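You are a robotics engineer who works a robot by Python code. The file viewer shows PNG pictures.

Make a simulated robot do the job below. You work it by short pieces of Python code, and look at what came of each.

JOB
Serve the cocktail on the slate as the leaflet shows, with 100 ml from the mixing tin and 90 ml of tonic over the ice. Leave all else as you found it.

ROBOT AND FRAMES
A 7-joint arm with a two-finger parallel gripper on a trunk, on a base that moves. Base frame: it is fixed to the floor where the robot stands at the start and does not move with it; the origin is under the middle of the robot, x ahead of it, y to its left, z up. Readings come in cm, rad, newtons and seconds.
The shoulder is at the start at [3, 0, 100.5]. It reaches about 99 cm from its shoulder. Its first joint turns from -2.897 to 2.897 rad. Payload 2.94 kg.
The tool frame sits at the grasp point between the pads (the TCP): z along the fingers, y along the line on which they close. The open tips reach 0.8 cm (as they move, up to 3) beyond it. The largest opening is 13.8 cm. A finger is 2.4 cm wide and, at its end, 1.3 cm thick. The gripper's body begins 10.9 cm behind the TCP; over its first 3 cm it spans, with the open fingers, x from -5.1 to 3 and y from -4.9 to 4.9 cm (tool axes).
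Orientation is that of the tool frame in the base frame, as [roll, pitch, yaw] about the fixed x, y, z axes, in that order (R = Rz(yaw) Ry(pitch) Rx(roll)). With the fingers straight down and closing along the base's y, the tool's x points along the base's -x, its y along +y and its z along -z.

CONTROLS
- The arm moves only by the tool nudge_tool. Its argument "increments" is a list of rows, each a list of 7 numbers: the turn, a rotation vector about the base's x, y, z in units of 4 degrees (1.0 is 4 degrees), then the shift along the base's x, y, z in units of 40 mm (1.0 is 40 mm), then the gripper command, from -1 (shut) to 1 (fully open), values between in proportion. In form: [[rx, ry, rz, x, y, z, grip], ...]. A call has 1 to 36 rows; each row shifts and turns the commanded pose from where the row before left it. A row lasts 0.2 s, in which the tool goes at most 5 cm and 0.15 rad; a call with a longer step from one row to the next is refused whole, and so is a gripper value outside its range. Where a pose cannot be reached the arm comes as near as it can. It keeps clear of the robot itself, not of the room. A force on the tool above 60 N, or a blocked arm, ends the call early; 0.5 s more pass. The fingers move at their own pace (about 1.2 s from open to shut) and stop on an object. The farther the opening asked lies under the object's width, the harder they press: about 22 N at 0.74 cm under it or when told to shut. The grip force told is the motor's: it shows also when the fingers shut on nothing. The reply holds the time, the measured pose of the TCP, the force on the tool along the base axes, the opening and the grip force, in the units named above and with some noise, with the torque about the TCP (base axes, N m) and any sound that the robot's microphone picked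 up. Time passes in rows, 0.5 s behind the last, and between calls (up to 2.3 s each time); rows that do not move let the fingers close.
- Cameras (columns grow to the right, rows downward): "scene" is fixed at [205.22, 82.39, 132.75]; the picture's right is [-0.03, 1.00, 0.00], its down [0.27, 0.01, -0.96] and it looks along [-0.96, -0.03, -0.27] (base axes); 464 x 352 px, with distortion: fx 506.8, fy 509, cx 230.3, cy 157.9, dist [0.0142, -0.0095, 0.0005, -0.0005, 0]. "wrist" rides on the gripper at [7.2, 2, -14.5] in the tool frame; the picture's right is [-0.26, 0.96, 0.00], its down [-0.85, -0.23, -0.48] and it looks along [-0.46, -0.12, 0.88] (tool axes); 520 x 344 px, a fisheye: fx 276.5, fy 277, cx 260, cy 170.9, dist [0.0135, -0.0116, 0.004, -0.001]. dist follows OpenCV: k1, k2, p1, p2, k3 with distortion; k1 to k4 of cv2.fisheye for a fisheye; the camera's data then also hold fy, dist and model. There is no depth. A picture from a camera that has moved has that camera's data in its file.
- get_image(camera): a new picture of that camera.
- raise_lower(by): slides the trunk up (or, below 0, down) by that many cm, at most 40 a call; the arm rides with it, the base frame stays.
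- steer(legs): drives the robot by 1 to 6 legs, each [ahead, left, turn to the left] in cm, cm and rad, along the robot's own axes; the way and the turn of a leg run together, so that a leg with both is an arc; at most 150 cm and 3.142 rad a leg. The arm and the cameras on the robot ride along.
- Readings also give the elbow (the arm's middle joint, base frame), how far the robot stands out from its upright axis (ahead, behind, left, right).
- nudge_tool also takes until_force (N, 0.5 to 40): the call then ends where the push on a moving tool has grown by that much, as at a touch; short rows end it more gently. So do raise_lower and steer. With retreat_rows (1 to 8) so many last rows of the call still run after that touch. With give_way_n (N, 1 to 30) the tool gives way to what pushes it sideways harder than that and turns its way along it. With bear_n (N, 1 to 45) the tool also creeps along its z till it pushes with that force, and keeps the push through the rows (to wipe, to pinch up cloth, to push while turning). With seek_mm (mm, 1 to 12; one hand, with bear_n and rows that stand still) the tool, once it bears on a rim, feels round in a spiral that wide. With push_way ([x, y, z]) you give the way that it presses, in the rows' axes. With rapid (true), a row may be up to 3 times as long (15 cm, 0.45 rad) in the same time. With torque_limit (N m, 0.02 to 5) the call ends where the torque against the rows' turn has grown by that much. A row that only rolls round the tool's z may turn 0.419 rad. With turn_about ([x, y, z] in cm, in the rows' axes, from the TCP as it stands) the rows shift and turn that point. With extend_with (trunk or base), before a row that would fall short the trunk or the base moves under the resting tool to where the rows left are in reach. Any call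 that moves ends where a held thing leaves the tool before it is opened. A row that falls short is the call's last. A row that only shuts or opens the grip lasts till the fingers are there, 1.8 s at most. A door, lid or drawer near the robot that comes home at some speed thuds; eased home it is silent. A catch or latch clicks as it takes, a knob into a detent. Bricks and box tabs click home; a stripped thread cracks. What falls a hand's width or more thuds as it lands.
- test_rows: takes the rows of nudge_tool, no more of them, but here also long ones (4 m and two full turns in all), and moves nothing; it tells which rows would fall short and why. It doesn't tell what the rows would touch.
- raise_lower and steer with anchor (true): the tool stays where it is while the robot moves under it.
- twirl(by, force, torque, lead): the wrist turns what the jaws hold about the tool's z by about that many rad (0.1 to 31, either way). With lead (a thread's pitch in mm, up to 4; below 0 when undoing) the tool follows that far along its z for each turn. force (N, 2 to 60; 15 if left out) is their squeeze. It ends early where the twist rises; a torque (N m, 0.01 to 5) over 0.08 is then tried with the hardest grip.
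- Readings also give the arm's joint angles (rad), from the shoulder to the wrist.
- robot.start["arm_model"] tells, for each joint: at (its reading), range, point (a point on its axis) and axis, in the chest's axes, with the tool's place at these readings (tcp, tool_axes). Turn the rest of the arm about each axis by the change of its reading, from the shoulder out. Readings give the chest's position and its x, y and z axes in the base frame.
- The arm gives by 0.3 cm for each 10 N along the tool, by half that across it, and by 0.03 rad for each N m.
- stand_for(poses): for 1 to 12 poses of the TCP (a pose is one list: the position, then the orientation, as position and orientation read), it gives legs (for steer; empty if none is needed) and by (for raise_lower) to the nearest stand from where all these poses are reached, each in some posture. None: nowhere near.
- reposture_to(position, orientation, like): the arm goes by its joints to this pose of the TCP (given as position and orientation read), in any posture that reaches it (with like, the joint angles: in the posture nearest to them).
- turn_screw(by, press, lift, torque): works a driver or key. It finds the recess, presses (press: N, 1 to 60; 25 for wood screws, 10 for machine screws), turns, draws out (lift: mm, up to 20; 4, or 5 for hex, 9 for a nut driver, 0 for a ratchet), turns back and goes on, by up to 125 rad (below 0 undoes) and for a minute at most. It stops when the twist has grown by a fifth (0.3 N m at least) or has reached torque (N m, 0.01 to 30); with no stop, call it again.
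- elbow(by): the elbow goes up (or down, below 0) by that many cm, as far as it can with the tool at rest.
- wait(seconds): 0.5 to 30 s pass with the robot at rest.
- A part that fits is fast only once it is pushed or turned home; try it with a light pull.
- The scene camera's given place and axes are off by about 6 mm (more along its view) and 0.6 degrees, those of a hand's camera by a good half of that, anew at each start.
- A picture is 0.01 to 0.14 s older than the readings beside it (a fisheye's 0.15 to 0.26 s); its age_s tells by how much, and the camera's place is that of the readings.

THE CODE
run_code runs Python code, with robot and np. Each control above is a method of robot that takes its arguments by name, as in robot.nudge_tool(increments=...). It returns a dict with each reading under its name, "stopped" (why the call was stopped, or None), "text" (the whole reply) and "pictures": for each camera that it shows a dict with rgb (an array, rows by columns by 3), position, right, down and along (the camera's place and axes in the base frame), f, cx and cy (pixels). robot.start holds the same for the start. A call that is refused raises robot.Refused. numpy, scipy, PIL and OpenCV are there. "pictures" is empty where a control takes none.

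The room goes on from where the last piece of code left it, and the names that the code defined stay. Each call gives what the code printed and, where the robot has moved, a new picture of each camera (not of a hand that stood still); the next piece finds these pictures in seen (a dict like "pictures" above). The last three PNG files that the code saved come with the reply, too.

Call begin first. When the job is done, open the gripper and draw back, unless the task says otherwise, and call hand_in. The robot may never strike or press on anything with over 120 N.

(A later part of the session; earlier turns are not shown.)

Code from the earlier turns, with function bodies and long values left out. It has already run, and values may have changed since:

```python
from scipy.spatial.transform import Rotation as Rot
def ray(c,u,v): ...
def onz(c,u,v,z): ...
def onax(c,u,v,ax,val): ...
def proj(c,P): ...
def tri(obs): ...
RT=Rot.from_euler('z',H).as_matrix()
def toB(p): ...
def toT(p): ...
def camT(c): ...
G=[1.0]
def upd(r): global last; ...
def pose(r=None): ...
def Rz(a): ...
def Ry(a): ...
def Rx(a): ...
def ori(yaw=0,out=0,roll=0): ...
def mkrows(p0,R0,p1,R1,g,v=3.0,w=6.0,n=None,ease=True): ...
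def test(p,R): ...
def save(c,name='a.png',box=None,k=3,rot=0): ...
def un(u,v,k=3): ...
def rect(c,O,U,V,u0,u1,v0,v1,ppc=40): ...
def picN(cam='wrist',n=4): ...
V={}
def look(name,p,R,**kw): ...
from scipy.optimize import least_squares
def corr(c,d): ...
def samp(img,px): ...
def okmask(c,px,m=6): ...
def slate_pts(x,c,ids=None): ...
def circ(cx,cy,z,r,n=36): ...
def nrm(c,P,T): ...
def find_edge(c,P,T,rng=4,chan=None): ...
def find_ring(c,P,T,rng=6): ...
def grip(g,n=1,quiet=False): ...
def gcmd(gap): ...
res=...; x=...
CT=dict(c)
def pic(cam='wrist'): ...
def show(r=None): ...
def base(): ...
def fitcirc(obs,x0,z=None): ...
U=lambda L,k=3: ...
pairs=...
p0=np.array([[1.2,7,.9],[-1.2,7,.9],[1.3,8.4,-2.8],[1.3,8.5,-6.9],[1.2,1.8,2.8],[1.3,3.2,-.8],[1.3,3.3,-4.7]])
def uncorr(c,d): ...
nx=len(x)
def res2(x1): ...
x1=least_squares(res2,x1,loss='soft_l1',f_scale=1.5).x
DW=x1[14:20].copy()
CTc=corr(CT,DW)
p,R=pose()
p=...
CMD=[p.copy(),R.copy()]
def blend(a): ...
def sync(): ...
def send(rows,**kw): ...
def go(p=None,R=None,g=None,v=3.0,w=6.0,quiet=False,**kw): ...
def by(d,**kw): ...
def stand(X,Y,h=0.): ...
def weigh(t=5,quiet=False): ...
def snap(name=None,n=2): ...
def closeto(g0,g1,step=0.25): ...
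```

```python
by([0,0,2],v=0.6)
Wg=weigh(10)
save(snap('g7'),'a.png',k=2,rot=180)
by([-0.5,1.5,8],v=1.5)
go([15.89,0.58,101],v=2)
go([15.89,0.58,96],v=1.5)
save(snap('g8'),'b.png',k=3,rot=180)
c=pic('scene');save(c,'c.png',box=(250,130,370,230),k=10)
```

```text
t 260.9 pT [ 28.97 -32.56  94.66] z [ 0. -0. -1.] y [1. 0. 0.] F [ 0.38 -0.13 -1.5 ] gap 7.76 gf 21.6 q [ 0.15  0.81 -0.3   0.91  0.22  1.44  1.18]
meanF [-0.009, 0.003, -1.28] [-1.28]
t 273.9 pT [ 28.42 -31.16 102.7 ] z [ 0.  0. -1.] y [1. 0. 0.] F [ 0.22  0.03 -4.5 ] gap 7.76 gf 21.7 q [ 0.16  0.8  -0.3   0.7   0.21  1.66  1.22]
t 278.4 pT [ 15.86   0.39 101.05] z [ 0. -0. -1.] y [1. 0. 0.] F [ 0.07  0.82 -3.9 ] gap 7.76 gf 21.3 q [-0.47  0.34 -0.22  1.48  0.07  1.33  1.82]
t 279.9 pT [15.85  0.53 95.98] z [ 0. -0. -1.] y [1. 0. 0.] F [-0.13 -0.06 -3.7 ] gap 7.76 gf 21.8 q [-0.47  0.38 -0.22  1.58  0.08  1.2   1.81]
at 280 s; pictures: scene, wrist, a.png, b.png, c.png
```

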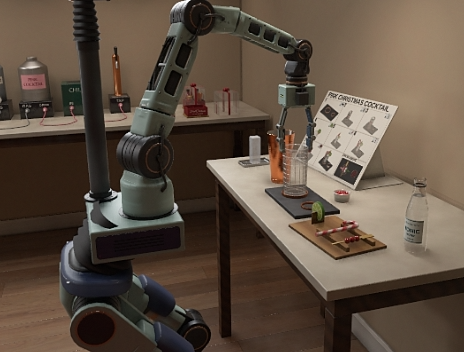

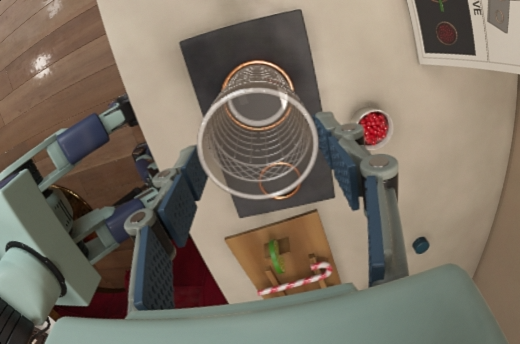

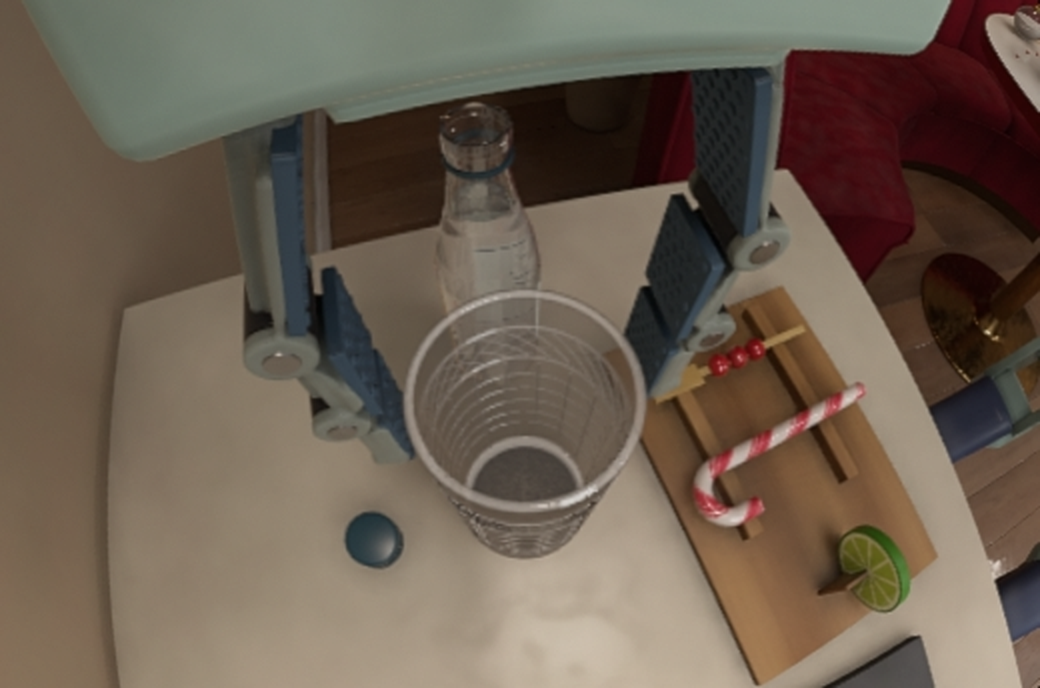

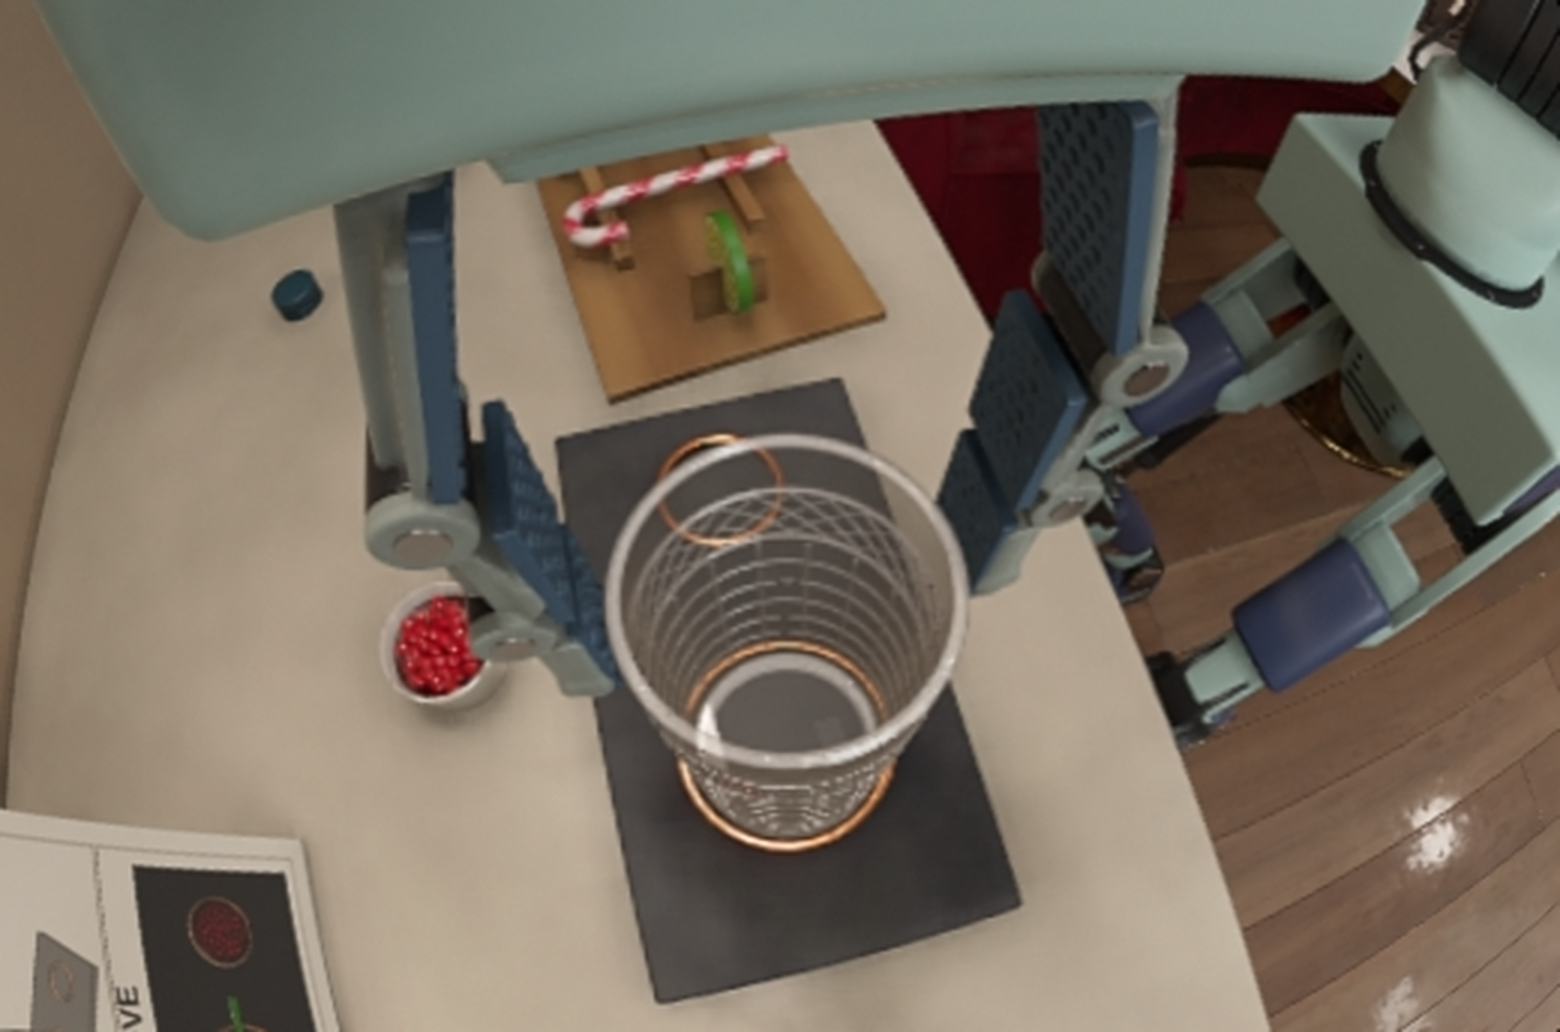

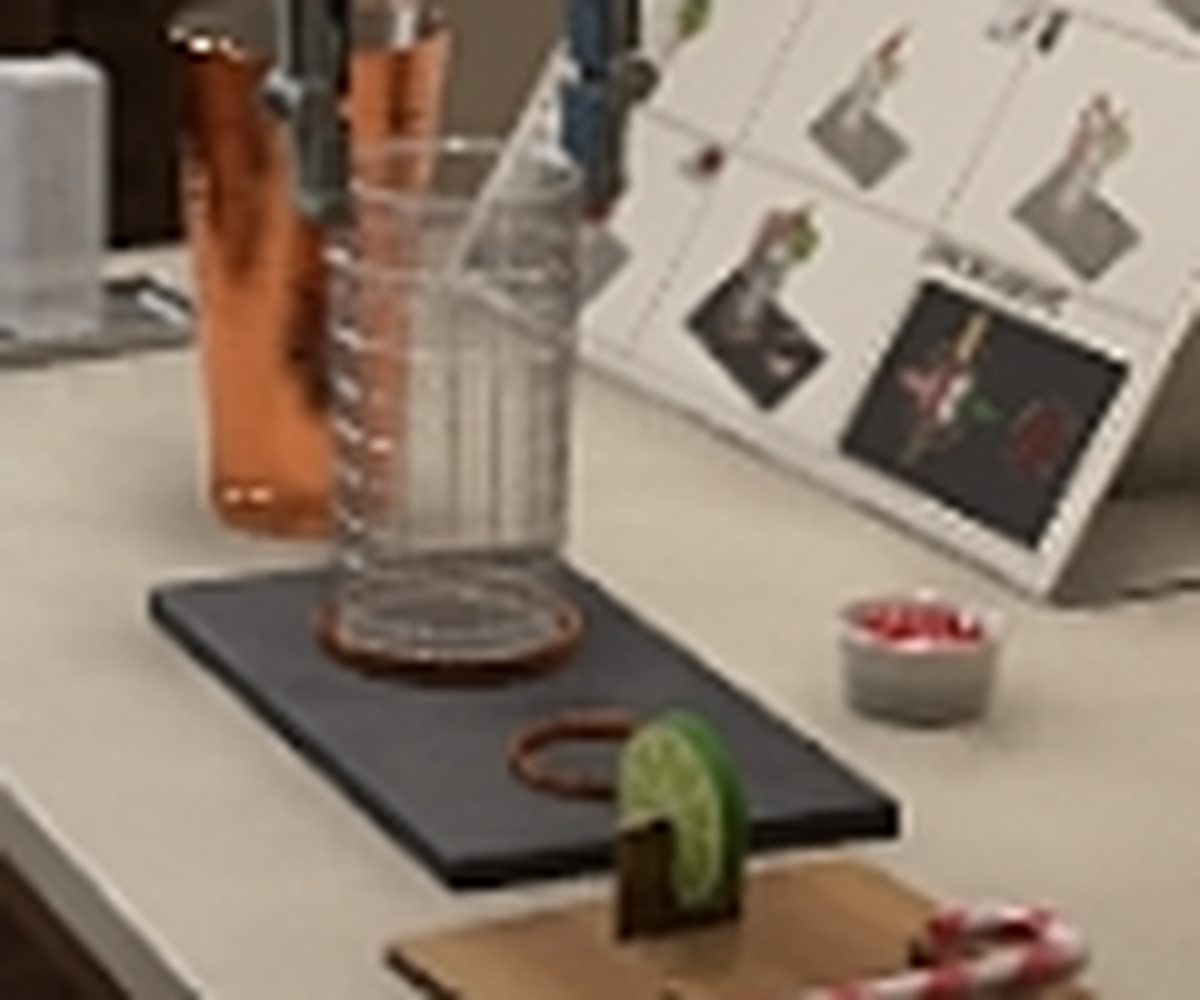

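```python
c=V['g8'];print(pose()[0])
fitcirc([(c,U([(612,600),(788,440),(962,600),(788,760),(660,490),(910,485),(660,708),(915,706)]))],[16,0.6,94.3,3.72])
for z in(94.2,94.4,94.6): fitcirc([(c,U([(612,600),(788,440),(962,600),(788,760),(660,490),(910,485),(660,708),(915,706)]))],[16,0.6,94.3,3.72],z=z)
fitcirc([(c,U([(788,847),(683,765),(890,770),(785,647),(710,812),(865,815)]))],[16,0.6,79.6,3.9],z=79.65)
fitcirc([(c,U([(700,728),(788,660),(875,728),(730,680),(845,680)]))],[16,0.6,81,3.2],z=81)
weigh(3)
r=by([0,0,-1.5],v=0.1,until_force=2.5)
weigh(2)
save(snap('g9'),'a.png',k=3,rot=180)
```

```text
[15.84  0.55 96.02]
[15.94  0.93 95.09  3.57] rms px 0.25
[15.83  0.55 94.2   3.78] rms px 0.25
[15.85  0.64 94.4   3.73] rms px 0.25
[15.88  0.72 94.6   3.69] rms px 0.25
[15.81  0.61 79.65  3.95] rms px 0.38
[15.9   0.92 81.    3.24] rms px 0.02
meanF [0.143, 0.142, -3.63] [-3.63]
t 285.2 pT [15.8   0.66 95.9 ] z [ 0. -0. -1.] y [1. 0. 0.] F [ 0.13  0.06 -3.2 ] gap 7.76 gf 22.0 q [-0.47  0.38 -0.21  1.58  0.08  1.19  1.81]
   >> stopped in row 6: the force on the tool changed by as much as was asked; the commanded pose now lies on the row's line, as far along as the tool got
meanF [0.025, -0.051, -2.93] [-2.93]
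at 288 s; pictures: scene, wrist, a.png
```

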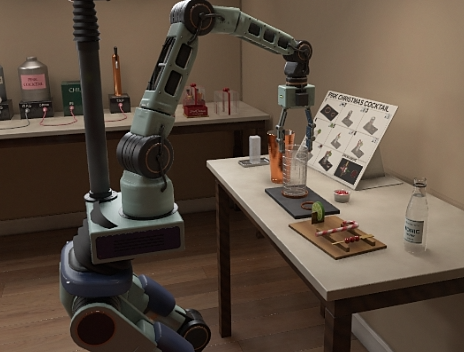

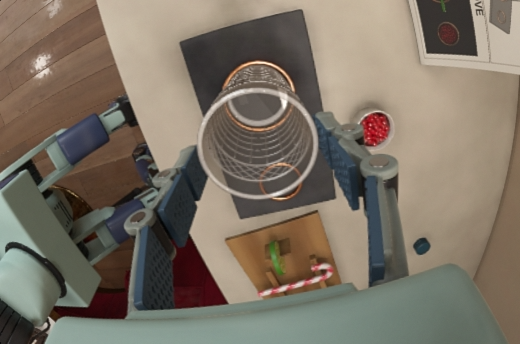

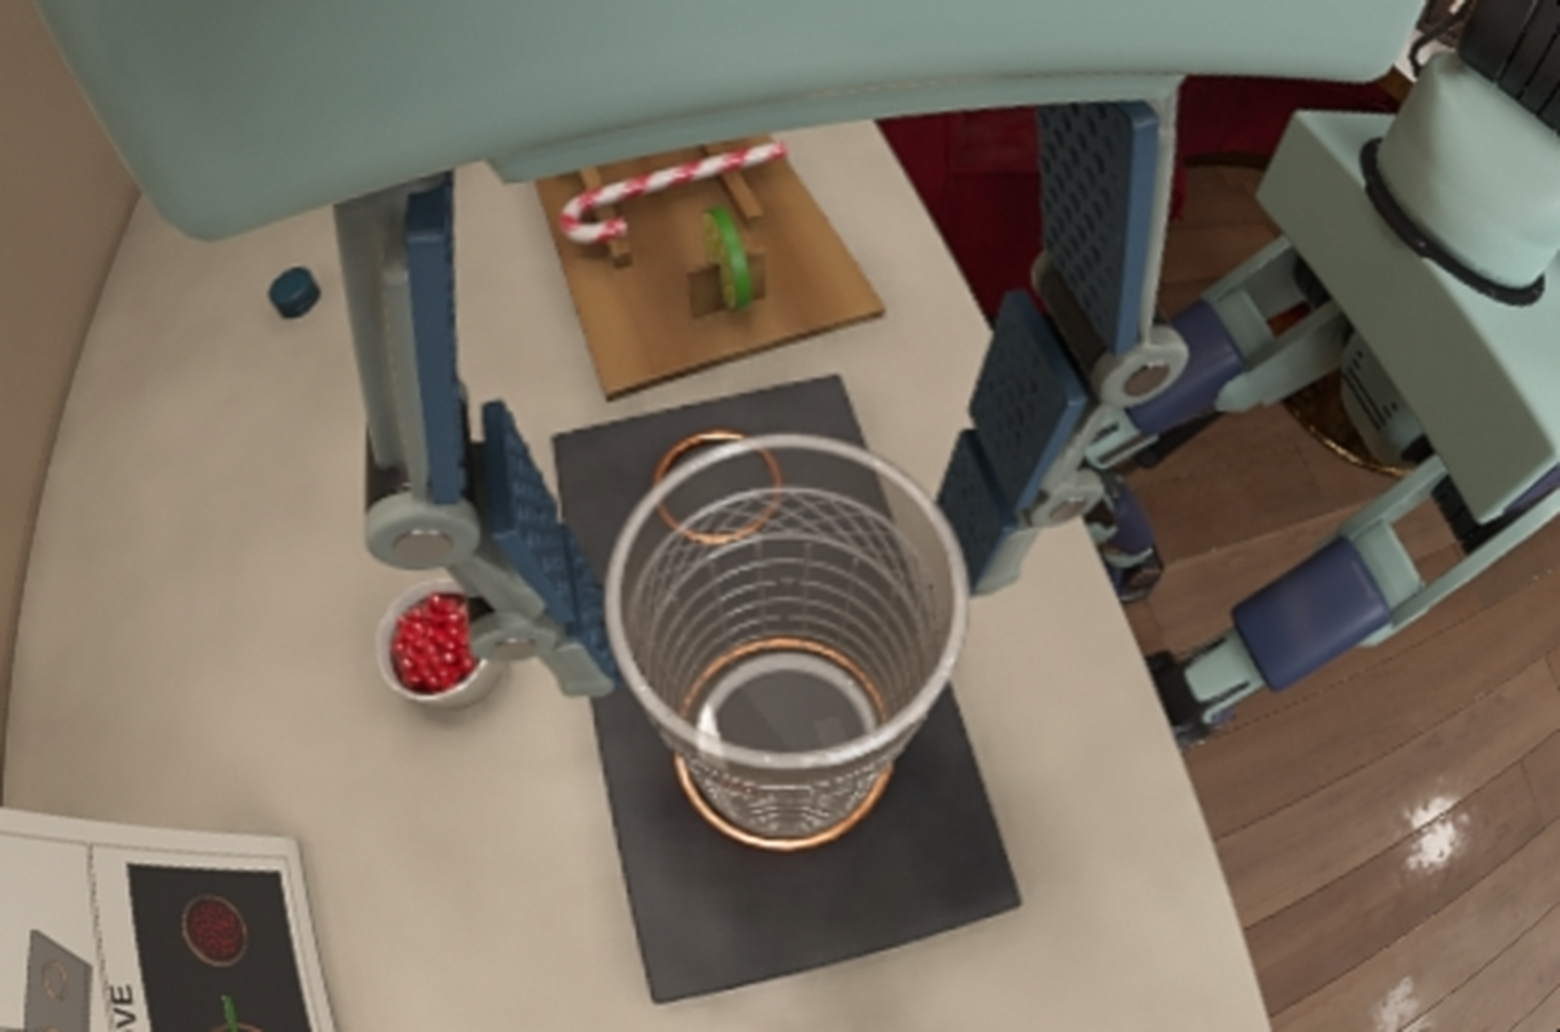

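```python
by([0,0,-0.15],v=0.1);weigh(2)
grip(gcmd(10.5),2)
go([15.85,0.58,93.6],v=1)
grip(gcmd(8.4));grip(gcmd(6.7),2)
a=snap('g10');weigh(2)
by([0,0,0.45],v=0.15);weigh(4)
b=snap('g11')
by([0,0,-0.42],v=0.15);weigh(2)
save(a,'a.png',k=2,rot=180);save(b,'b.png',k=2,rot=180)
```

```text
t 288.6 pT [15.8   0.66 95.89] z [ 0. -0. -1.] y [1. 0. 0.] F [-1.67  0.99 -0.3 ] gap 7.76 gf 22.0 q [-0.47  0.38 -0.21  1.58  0.08  1.19  1.81]
meanF [-0.323, -0.271, 0.0] [0.]
t 291.6 pT [15.81  0.59 95.64] z [ 0. -0. -1.] y [1. 0. 0.] F [ 0.28 -0.1   0.1 ] gap 10.52 gf 0.1 q [-0.47  0.38 -0.21  1.58  0.08  1.19  1.81]
   >> mean force: [0.16, 0.37, 0.06]
t 292.9 pT [15.84  0.52 93.34] z [ 0. -0. -1.] y [1. 0. 0.] F [-0.06 -0.19 -0.4 ] gap 10.52 gf 0.2 q [-0.47  0.4  -0.21  1.62  0.09  1.13  1.81]
t 293.7 pT [15.84  0.51 93.36] z [ 0. -0. -1.] y [1. 0. 0.] F [ 0.31 -0.63  1.3 ] gap 8.39 gf 0.0 q [-0.47  0.4  -0.21  1.62  0.09  1.13  1.81]
   >> mean force: [0.11, 0.02, 0.05]
t 295.3 pT [15.9   0.62 93.38] z [ 0.  0. -1.] y [1. 0. 0.] F [-1.92  1.18  0.3 ] gap 7.64 gf 19.7 q [-0.47  0.4  -0.21  1.62  0.09  1.13  1.8 ]
   >> mean force: [-0.08, -0.85, 0.1]
meanF [-1.569, 0.635, 0.22] [0.22]
t 299.1 pT [15.94  0.52 93.95] z [ 0. -0. -1.] y [1. 0. 0.] F [-0.41  0.35 -4.1 ] gap 7.64 gf 19.5 q [-0.47  0.4  -0.21  1.61  0.09  1.14  1.81]
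meanF [-0.063, 0.0, -3.93] [-3.93]
t 304.8 pT [16.05  0.53 93.46] z [ 0. -0. -1.] y [1. 0. 0.] F [-0.6  -1.17 -4.2 ] gap 7.64 gf 18.9 q [-0.47  0.4  -0.21  1.62  0.09  1.13  1.81]
meanF [0.079, -0.143, -3.67] [-3.67]
at 307 s; pictures: scene, wrist, a.png, b.png
```

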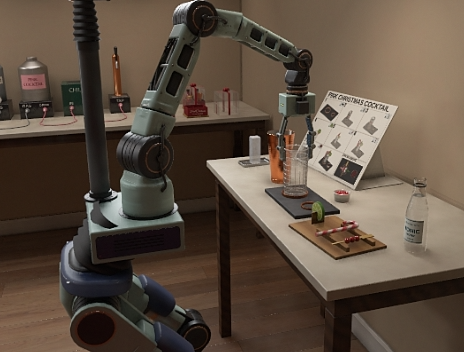

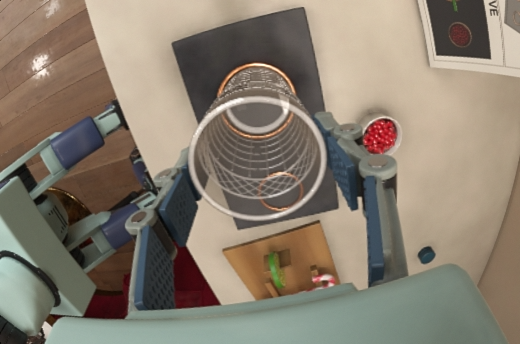

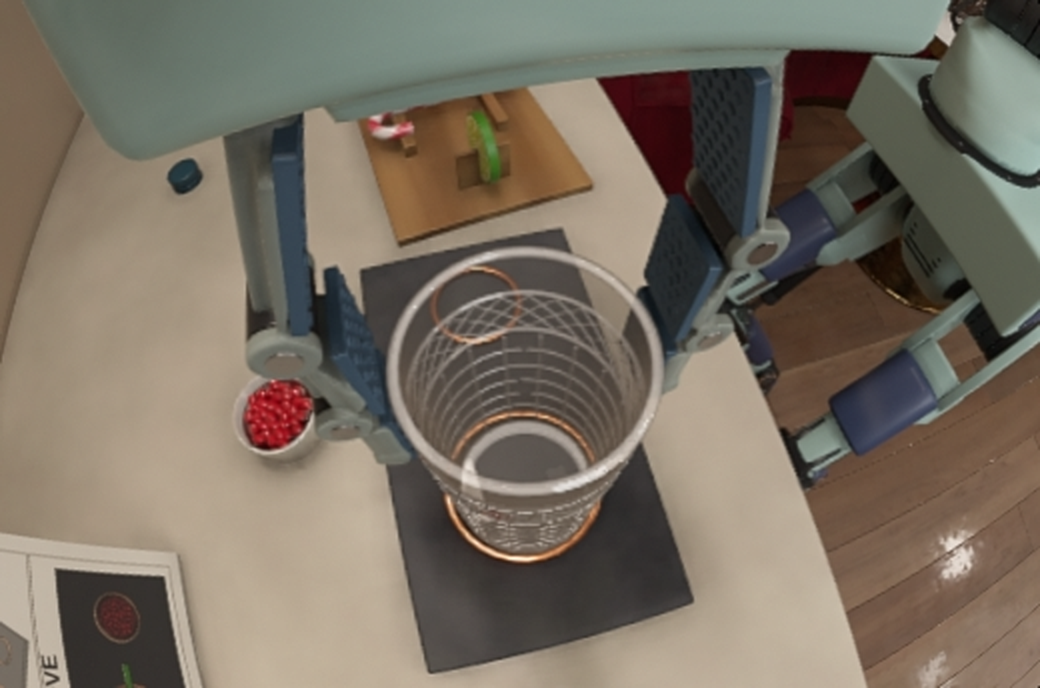

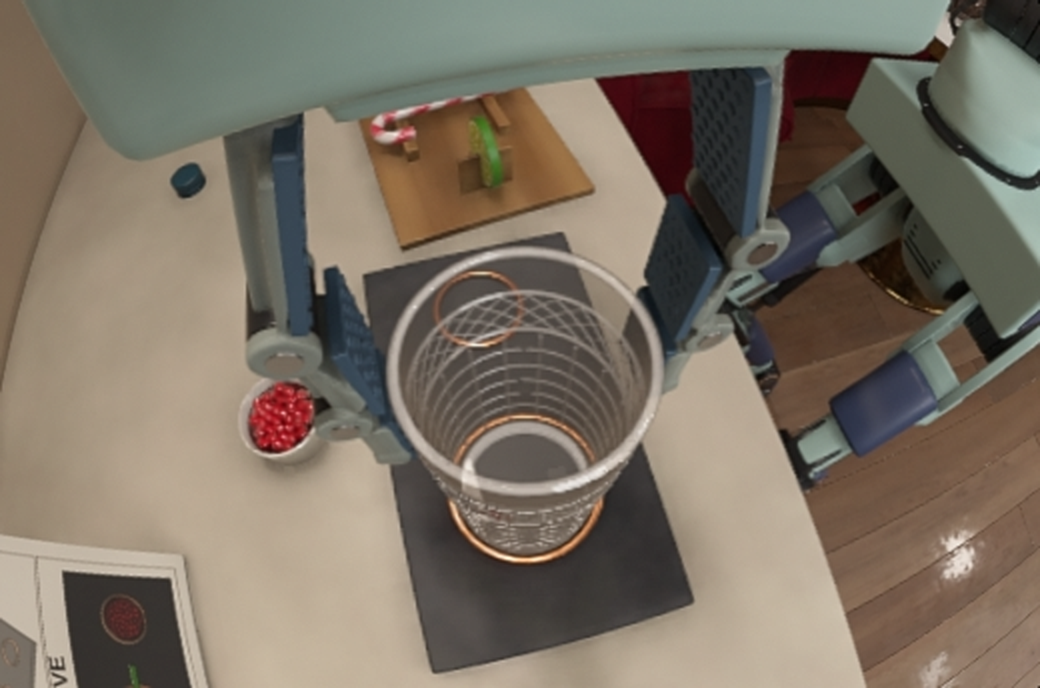

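```python
by([-0.08,0,-0.6],v=0.1,until_force=3);by([0,0,-0.08]);weigh(2)
grip(gcmd(10.5),2)
by([0,0,7],v=2);grip(1.0)
save(snap('g12'),'a.png',rot=180)
go([10,8,106],ori(-30,0))
stand(-37,22)
look=lambda name,p,R,**kw:(go(p,R,**kw),snap(name))[1]
save(look('i1',[12,40,93],ori(0,15)),'b.png',rot=180)
save(look('i2',[17,36,99],ori(80,0)),'c.png',rot=180)
```

```text
t 308.3 pT [16.02  0.51 93.44] z [ 0.  0. -1.] y [1. 0. 0.] F [1.14 0.57 0.8 ] gap 7.64 gf 19.6 q [-0.47  0.4  -0.21  1.62  0.09  1.13  1.81]
   >> stopped in row 5: the force on the tool changed by as much as was asked; the commanded pose now lies on the row's line, as far along as the tool got
t 308.6 pT [16.01  0.5  93.44] z [ 0.  0. -1.] y [1. 0. 0.] F [ 2.37 -0.48  2.4 ] gap 7.64 gf 19.4 q [-0.47  0.4  -0.21  1.62  0.09  1.13  1.81]
meanF [1.782, -0.379, 2.26] [2.26]
t 311.6 pT [15.78  0.44 93.22] z [ 0.01 -0.   -1.  ] y [1.   0.   0.01] F [-0.82  0.38 -0.3 ] gap 10.53 gf 0.0 q [-0.47  0.4  -0.21  1.63  0.09  1.12  1.81]
   >> mean force: [0.05, 0.5, 1.02]
t 313.2 pT [ 15.77   0.52 100.41] z [ 0.01 -0.   -1.  ] y [ 1.   -0.    0.01] F [0.13 0.38 0.5 ] gap 10.53 gf 0.2 q [-0.47  0.35 -0.22  1.49  0.07  1.31  1.82]
t 313.9 pT [ 15.78   0.52 100.37] z [ 0. -0. -1.] y [1. 0. 0.] F [-0.03  0.22 -0.3 ] gap 13.79 gf 0.0 q [-0.47  0.35 -0.22  1.49  0.08  1.31  1.82]
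   >> mean force: [0.3, -0.12, 0.11]
t 317.3 pT [ 10.     8.05 105.97] z [ 0.  0. -1.] y [0.5  0.87 0.  ] F [-0.16 -0.47  0.3 ] gap 13.79 gf 0.0 q [-0.5   0.26 -0.02  1.45  0.01  1.44  1.01]
t 321.1 pT [  7.75  45.11 105.9 ] z [-0.  0. -1.] y [0.5  0.87 0.  ] F [-0.13  0.25  0.9 ] gap 13.79 gf 0.0 q [-0.5   0.26 -0.02  1.45  0.01  1.44  1.01]
base (array([-37.23,  22.55]), 0.006000000000000005)
t 323.1 pT [12.04 40.12 93.04] z [ 0.26  0.01 -0.97] y [-0.    1.    0.01] F [ 0.25 -0.82  0.5 ] gap 13.79 gf 0.0 q [-0.42  0.22  0.    1.9  -0.14  0.78  0.51]
t 327.1 pT [17.03 35.99 99.05] z [-0.    0.01 -1.  ] y [-0.99  0.17  0.  ] F [0. 0. 0.] gap 13.79 gf 0.1 q [-0.1   0.44  0.21  1.4  -0.09  1.32 -1.07]
at 328 s; pictures: scene, wrist, a.png, b.png, c.png
```

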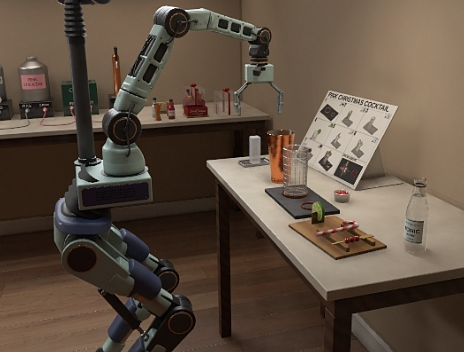

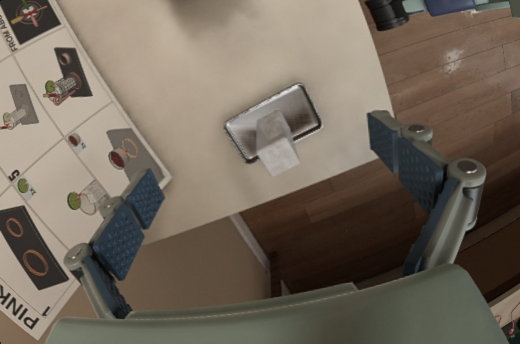

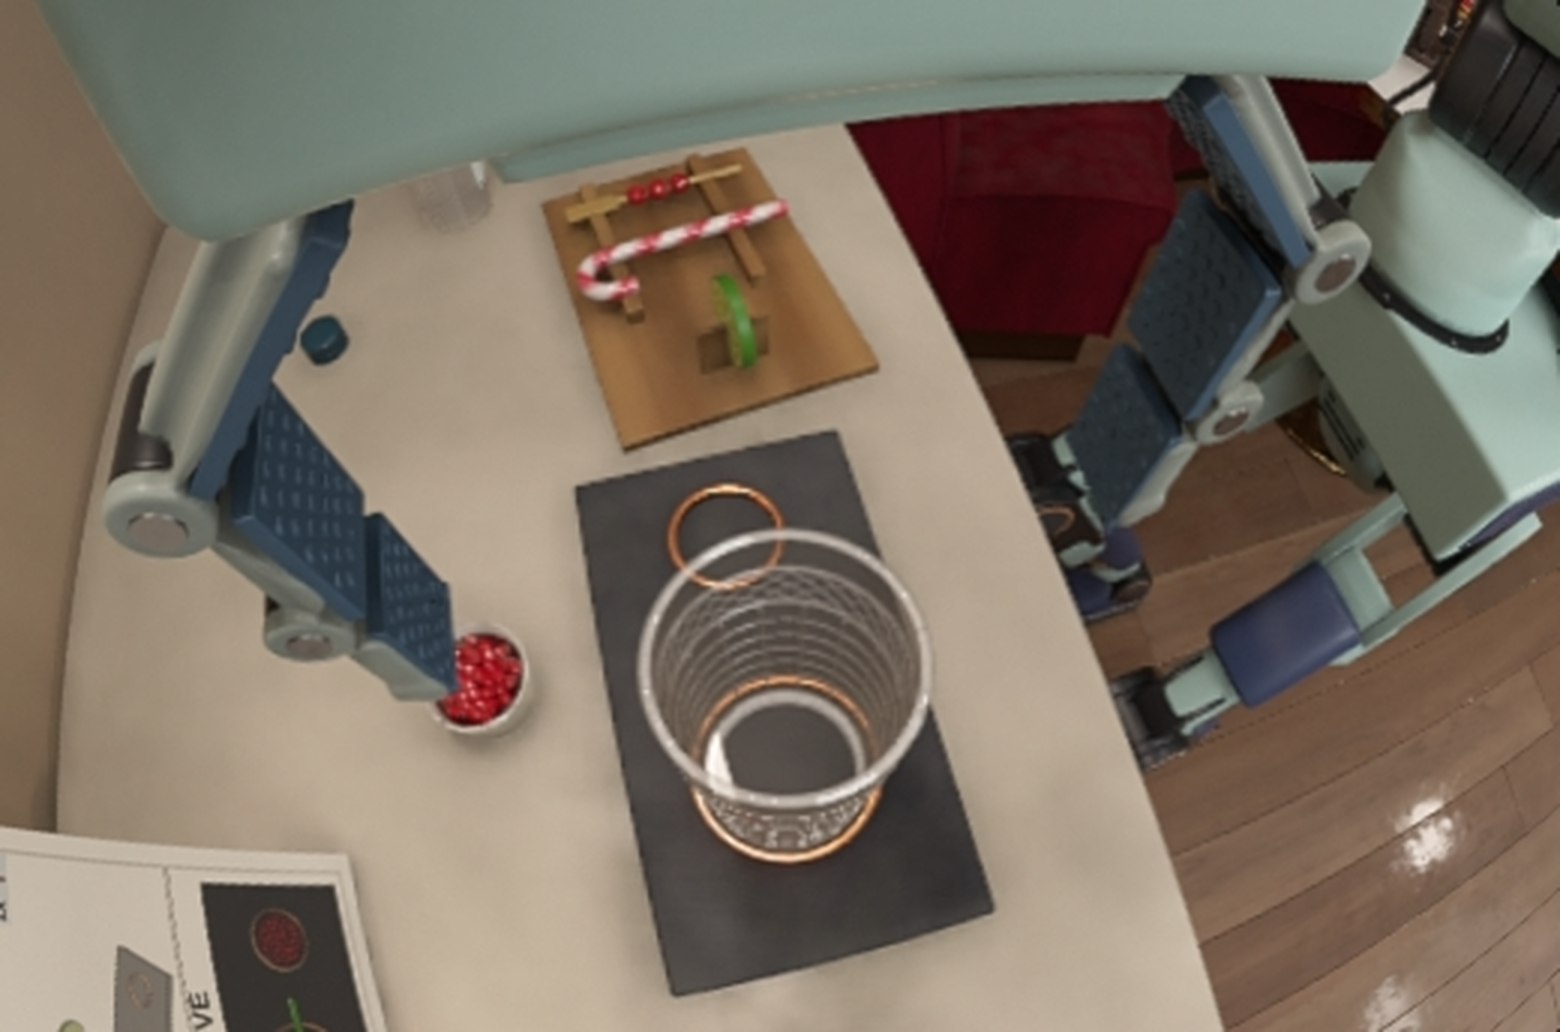

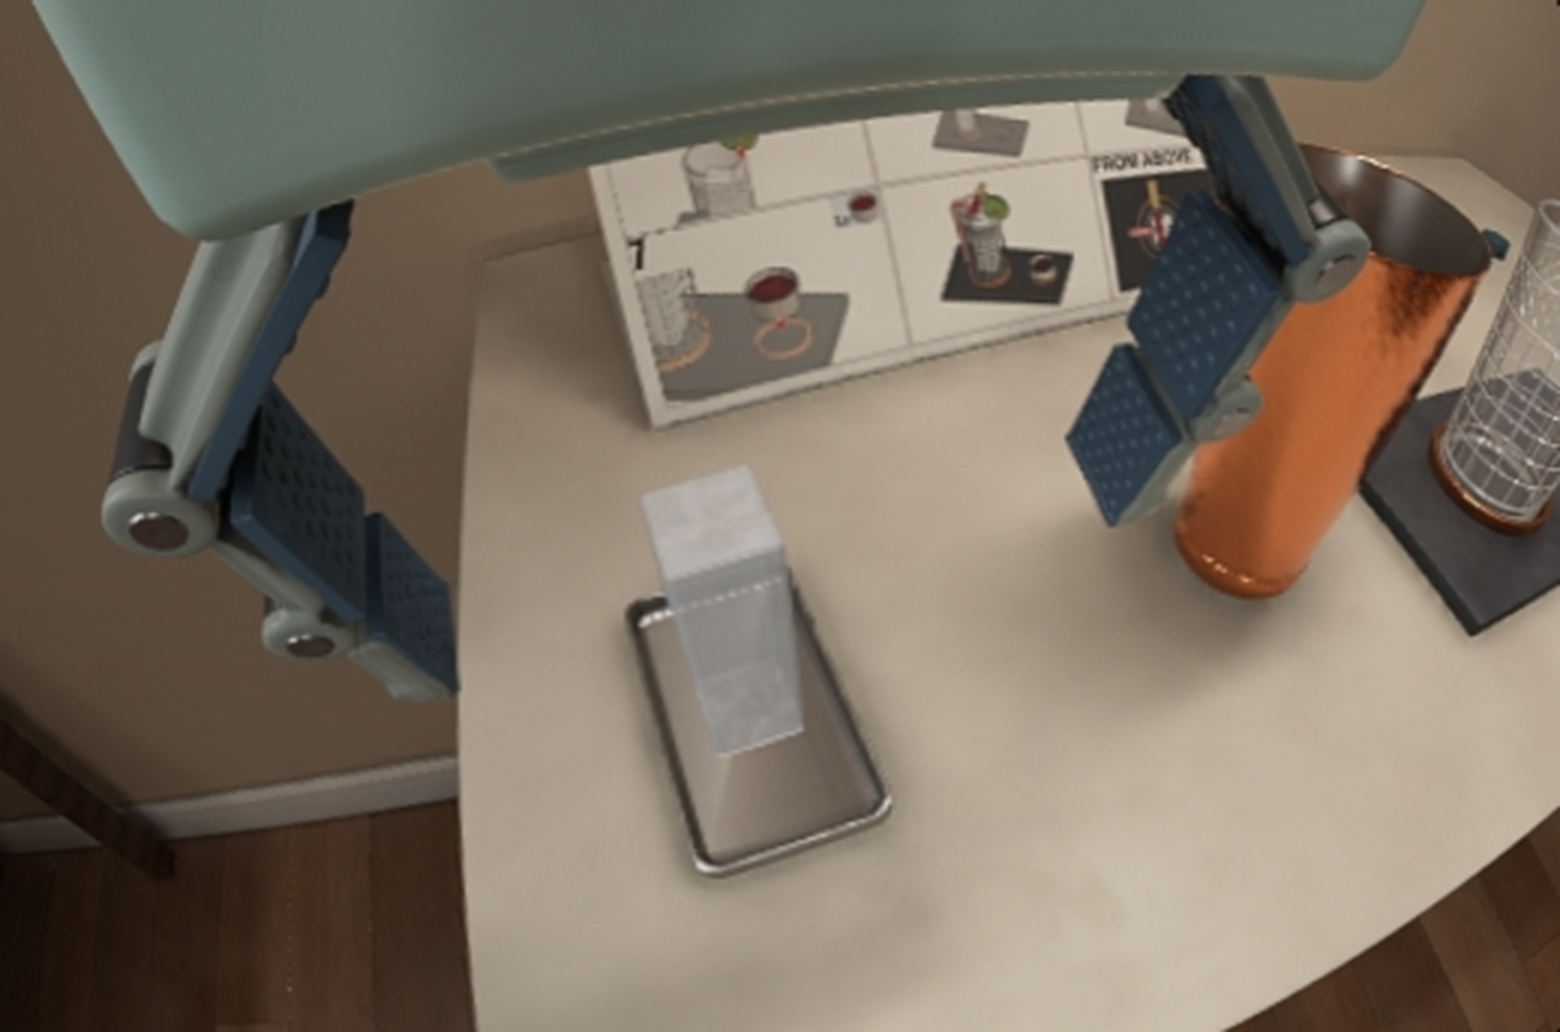

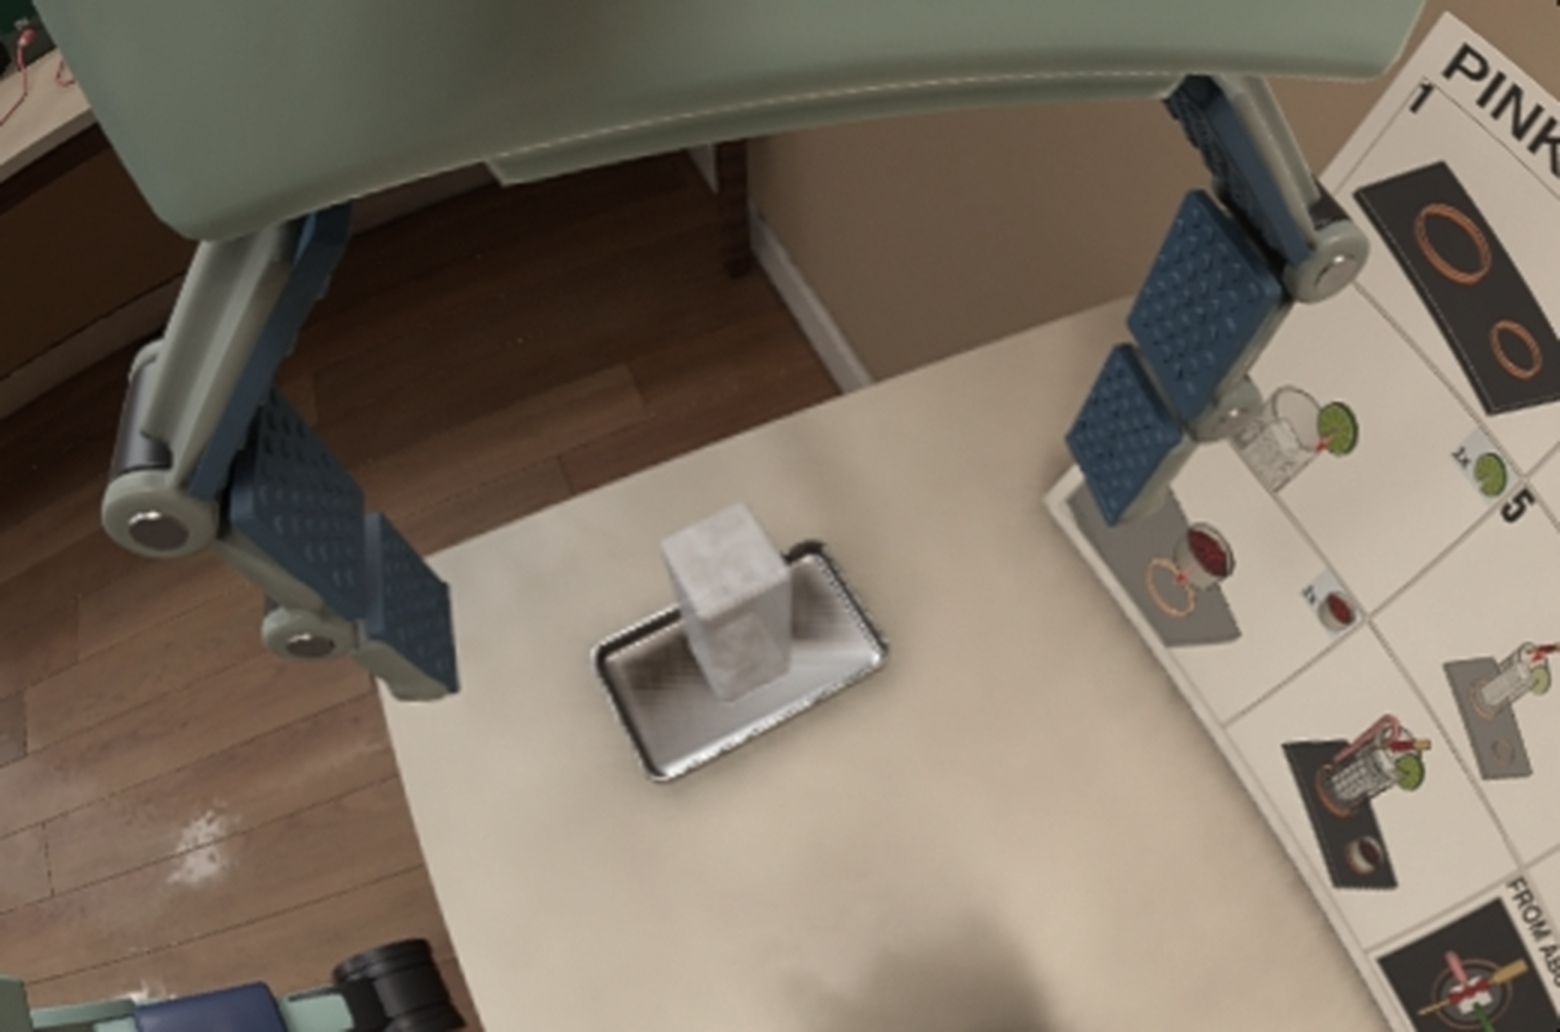

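```python
a,b=V['i1'],V['i2']
IC=[]
for n,p,q in(('BL',(641,497),(742,503)),('BR',(747,464),(789,568)),('FR',(781,545),(700,615)),('FL',(666,582),(661,541))):
    t=tri([(a,*un(*p)),(b,*un(*q))]);print(n,t);IC.append(t[0])
IC=np.array(IC);print(IC.mean(0),[np.linalg.norm(IC[i]-IC[i-1]).round(2) for i in range(4)],[np.degrees(np.arctan2(*(IC[i]-IC[i-1])[[1,0]])).round(1) for i in range(4)])
print('bottom FR',tri([(a,*un(802,732)),(b,*un(722,701))]), onz(a,*un(718,756),78.3), onz(a,*un(802,732),78.3))
c=V['g12']
GR=fitcirc([(c,U([(645,668),(788,535),(926,665),(785,802),(687,572),(888,570),(686,762),(886,760)]))],[16,0.6,94,3.72],z=93.9)
for z in(79.5,80,80.5,81): fitcirc([(c,U([(708,765),(785,696),(860,765),(732,715),(838,715)]))],[16,0.6,81,3.2],z=z)
save(V['g3'],'a.png',box=(250,80,350,250),k=7,rot=180)
save(V['i1'],'b.png',box=(0,150,70,290),k=8,rot=180)
```

```text
BL (array([18.74, 42.63, 88.77]), [0.11, 0.11])
BR (array([19.03, 39.54, 88.91]), [0.02, 0.02])
FR (array([15.78, 39.35, 88.79]), [0.02, 0.02])
FL (array([15.65, 42.5 , 88.59]), [0.04, 0.04])
[17.3  41.01 88.77] [np.float64(3.1), np.float64(3.11), np.float64(3.26), np.float64(3.16)] [np.float64(2.5), np.float64(-84.6), np.float64(-176.6), np.float64(92.4)]
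bottom FR (array([15.8 , 39.41, 78.58]), [0.04, 0.04]) [15.83 42.52 78.3 ] [15.91 39.35 78.3 ]
[15.86  0.53 93.9   3.76] rms px 0.5
[15.9   0.48 79.5   3.26] rms px 0.22
[15.93  0.58 80.    3.21] rms px 0.22
[15.96  0.68 80.5   3.17] rms px 0.22
[15.98  0.78 81.    3.12] rms px 0.22
at 328 s; pictures: a.png, b.png
```

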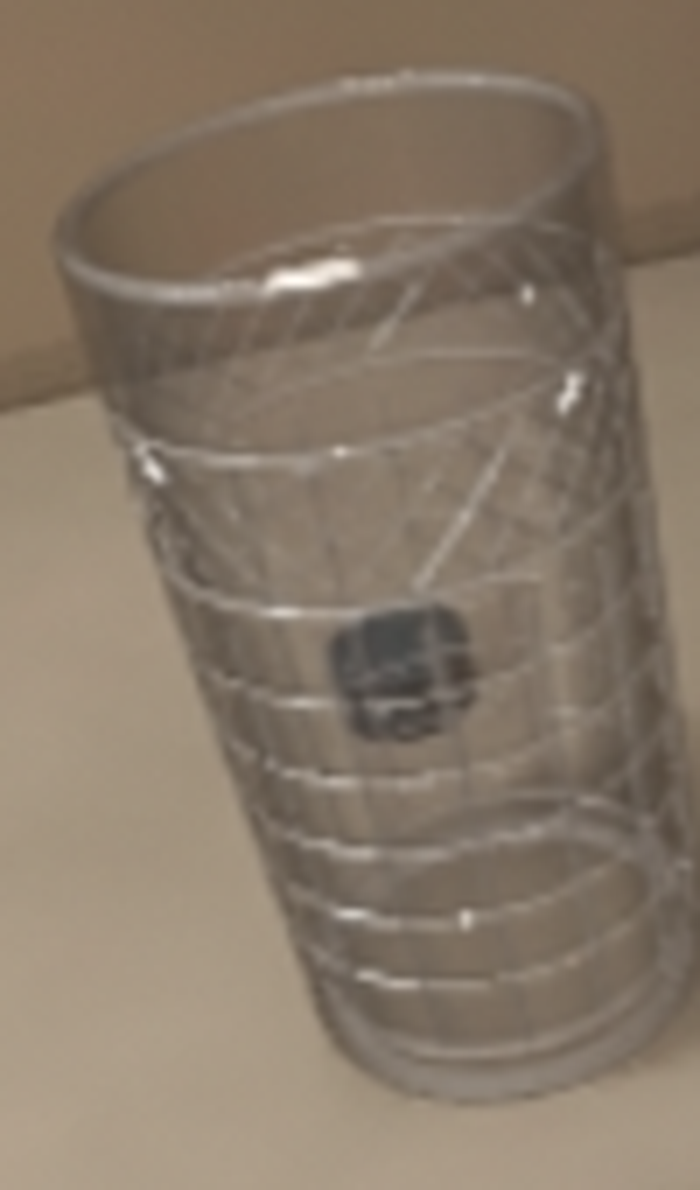

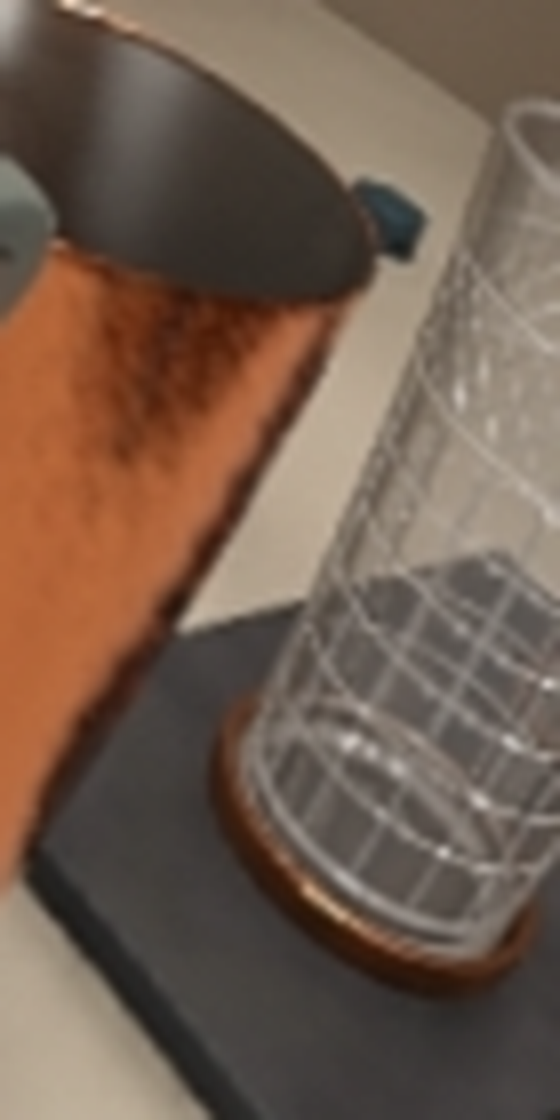

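```python
go([17.3,41.0,99],ori(3.5,0),w=8)
grip(gcmd(5.5))
go([17.3,41.0,92.6],ori(3.5,0),v=2)
save(snap('i3'),'a.png',rot=180)
c=V['i3']
print(onz(c,*proj(c,IC)[0],88.8),proj(c,IC))
go([17.3,41.0,90.85],ori(3.5,0),v=0.6)
save(snap('i4'),'b.png',rot=180)
print([((519.5-u)*3-.5,(343.5-v)*3-.5) for u,v in proj(V['i4'],IC).round(1)])
```

```text
t 330.5 pT [17.45 41.01 99.1 ] z [ 0. -0. -1.] y [-0.06  1.   -0.  ] F [-0.03  1.17  0.5 ] gap 13.79 gf 0.0 q [-0.35  0.48 -0.01  1.31  0.    1.35  0.28]
t 331.5 pT [17.44 41.04 99.09] z [ 0. -0. -1.] y [-0.06  1.   -0.  ] F [-0.16 -0.16 -0.2 ] gap 5.53 gf 0.3 q [-0.35  0.48 -0.01  1.31  0.    1.35  0.28]
   >> mean force: [-0.1, -0.23, 0.24]
t 333.0 pT [17.35 40.89 92.61] z [ 0. -0. -1.] y [-0.06  1.   -0.  ] F [-0.09  0.66  0.  ] gap 5.53 gf 0.0 q [-0.35  0.52 -0.01  1.44  0.    1.18  0.28]
[18.73 42.63 88.8 ] [[288.79 151.34]
 [248.19 163.57]
 [234.99 122.56]
 [279.2  110.82]]
t 334.9 pT [17.36 40.94 90.99] z [ 0. -0. -1.] y [-0.06  1.   -0.  ] F [-0.19 -0.88 -0.5 ] gap 5.53 gf 0.1 q [-0.35  0.54 -0.01  1.47  0.    1.14  0.28]
[(np.float64(685.5999999999999), np.float64(540.0999999999999)), (np.float64(816.4000000000001), np.float64(501.09999999999997)), (np.float64(859.5999999999999), np.float64(631.5999999999999)), (np.float64(715.9000000000001), np.float64(669.7))]
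at 335 s; pictures: scene, wrist, a.png, b.png
```

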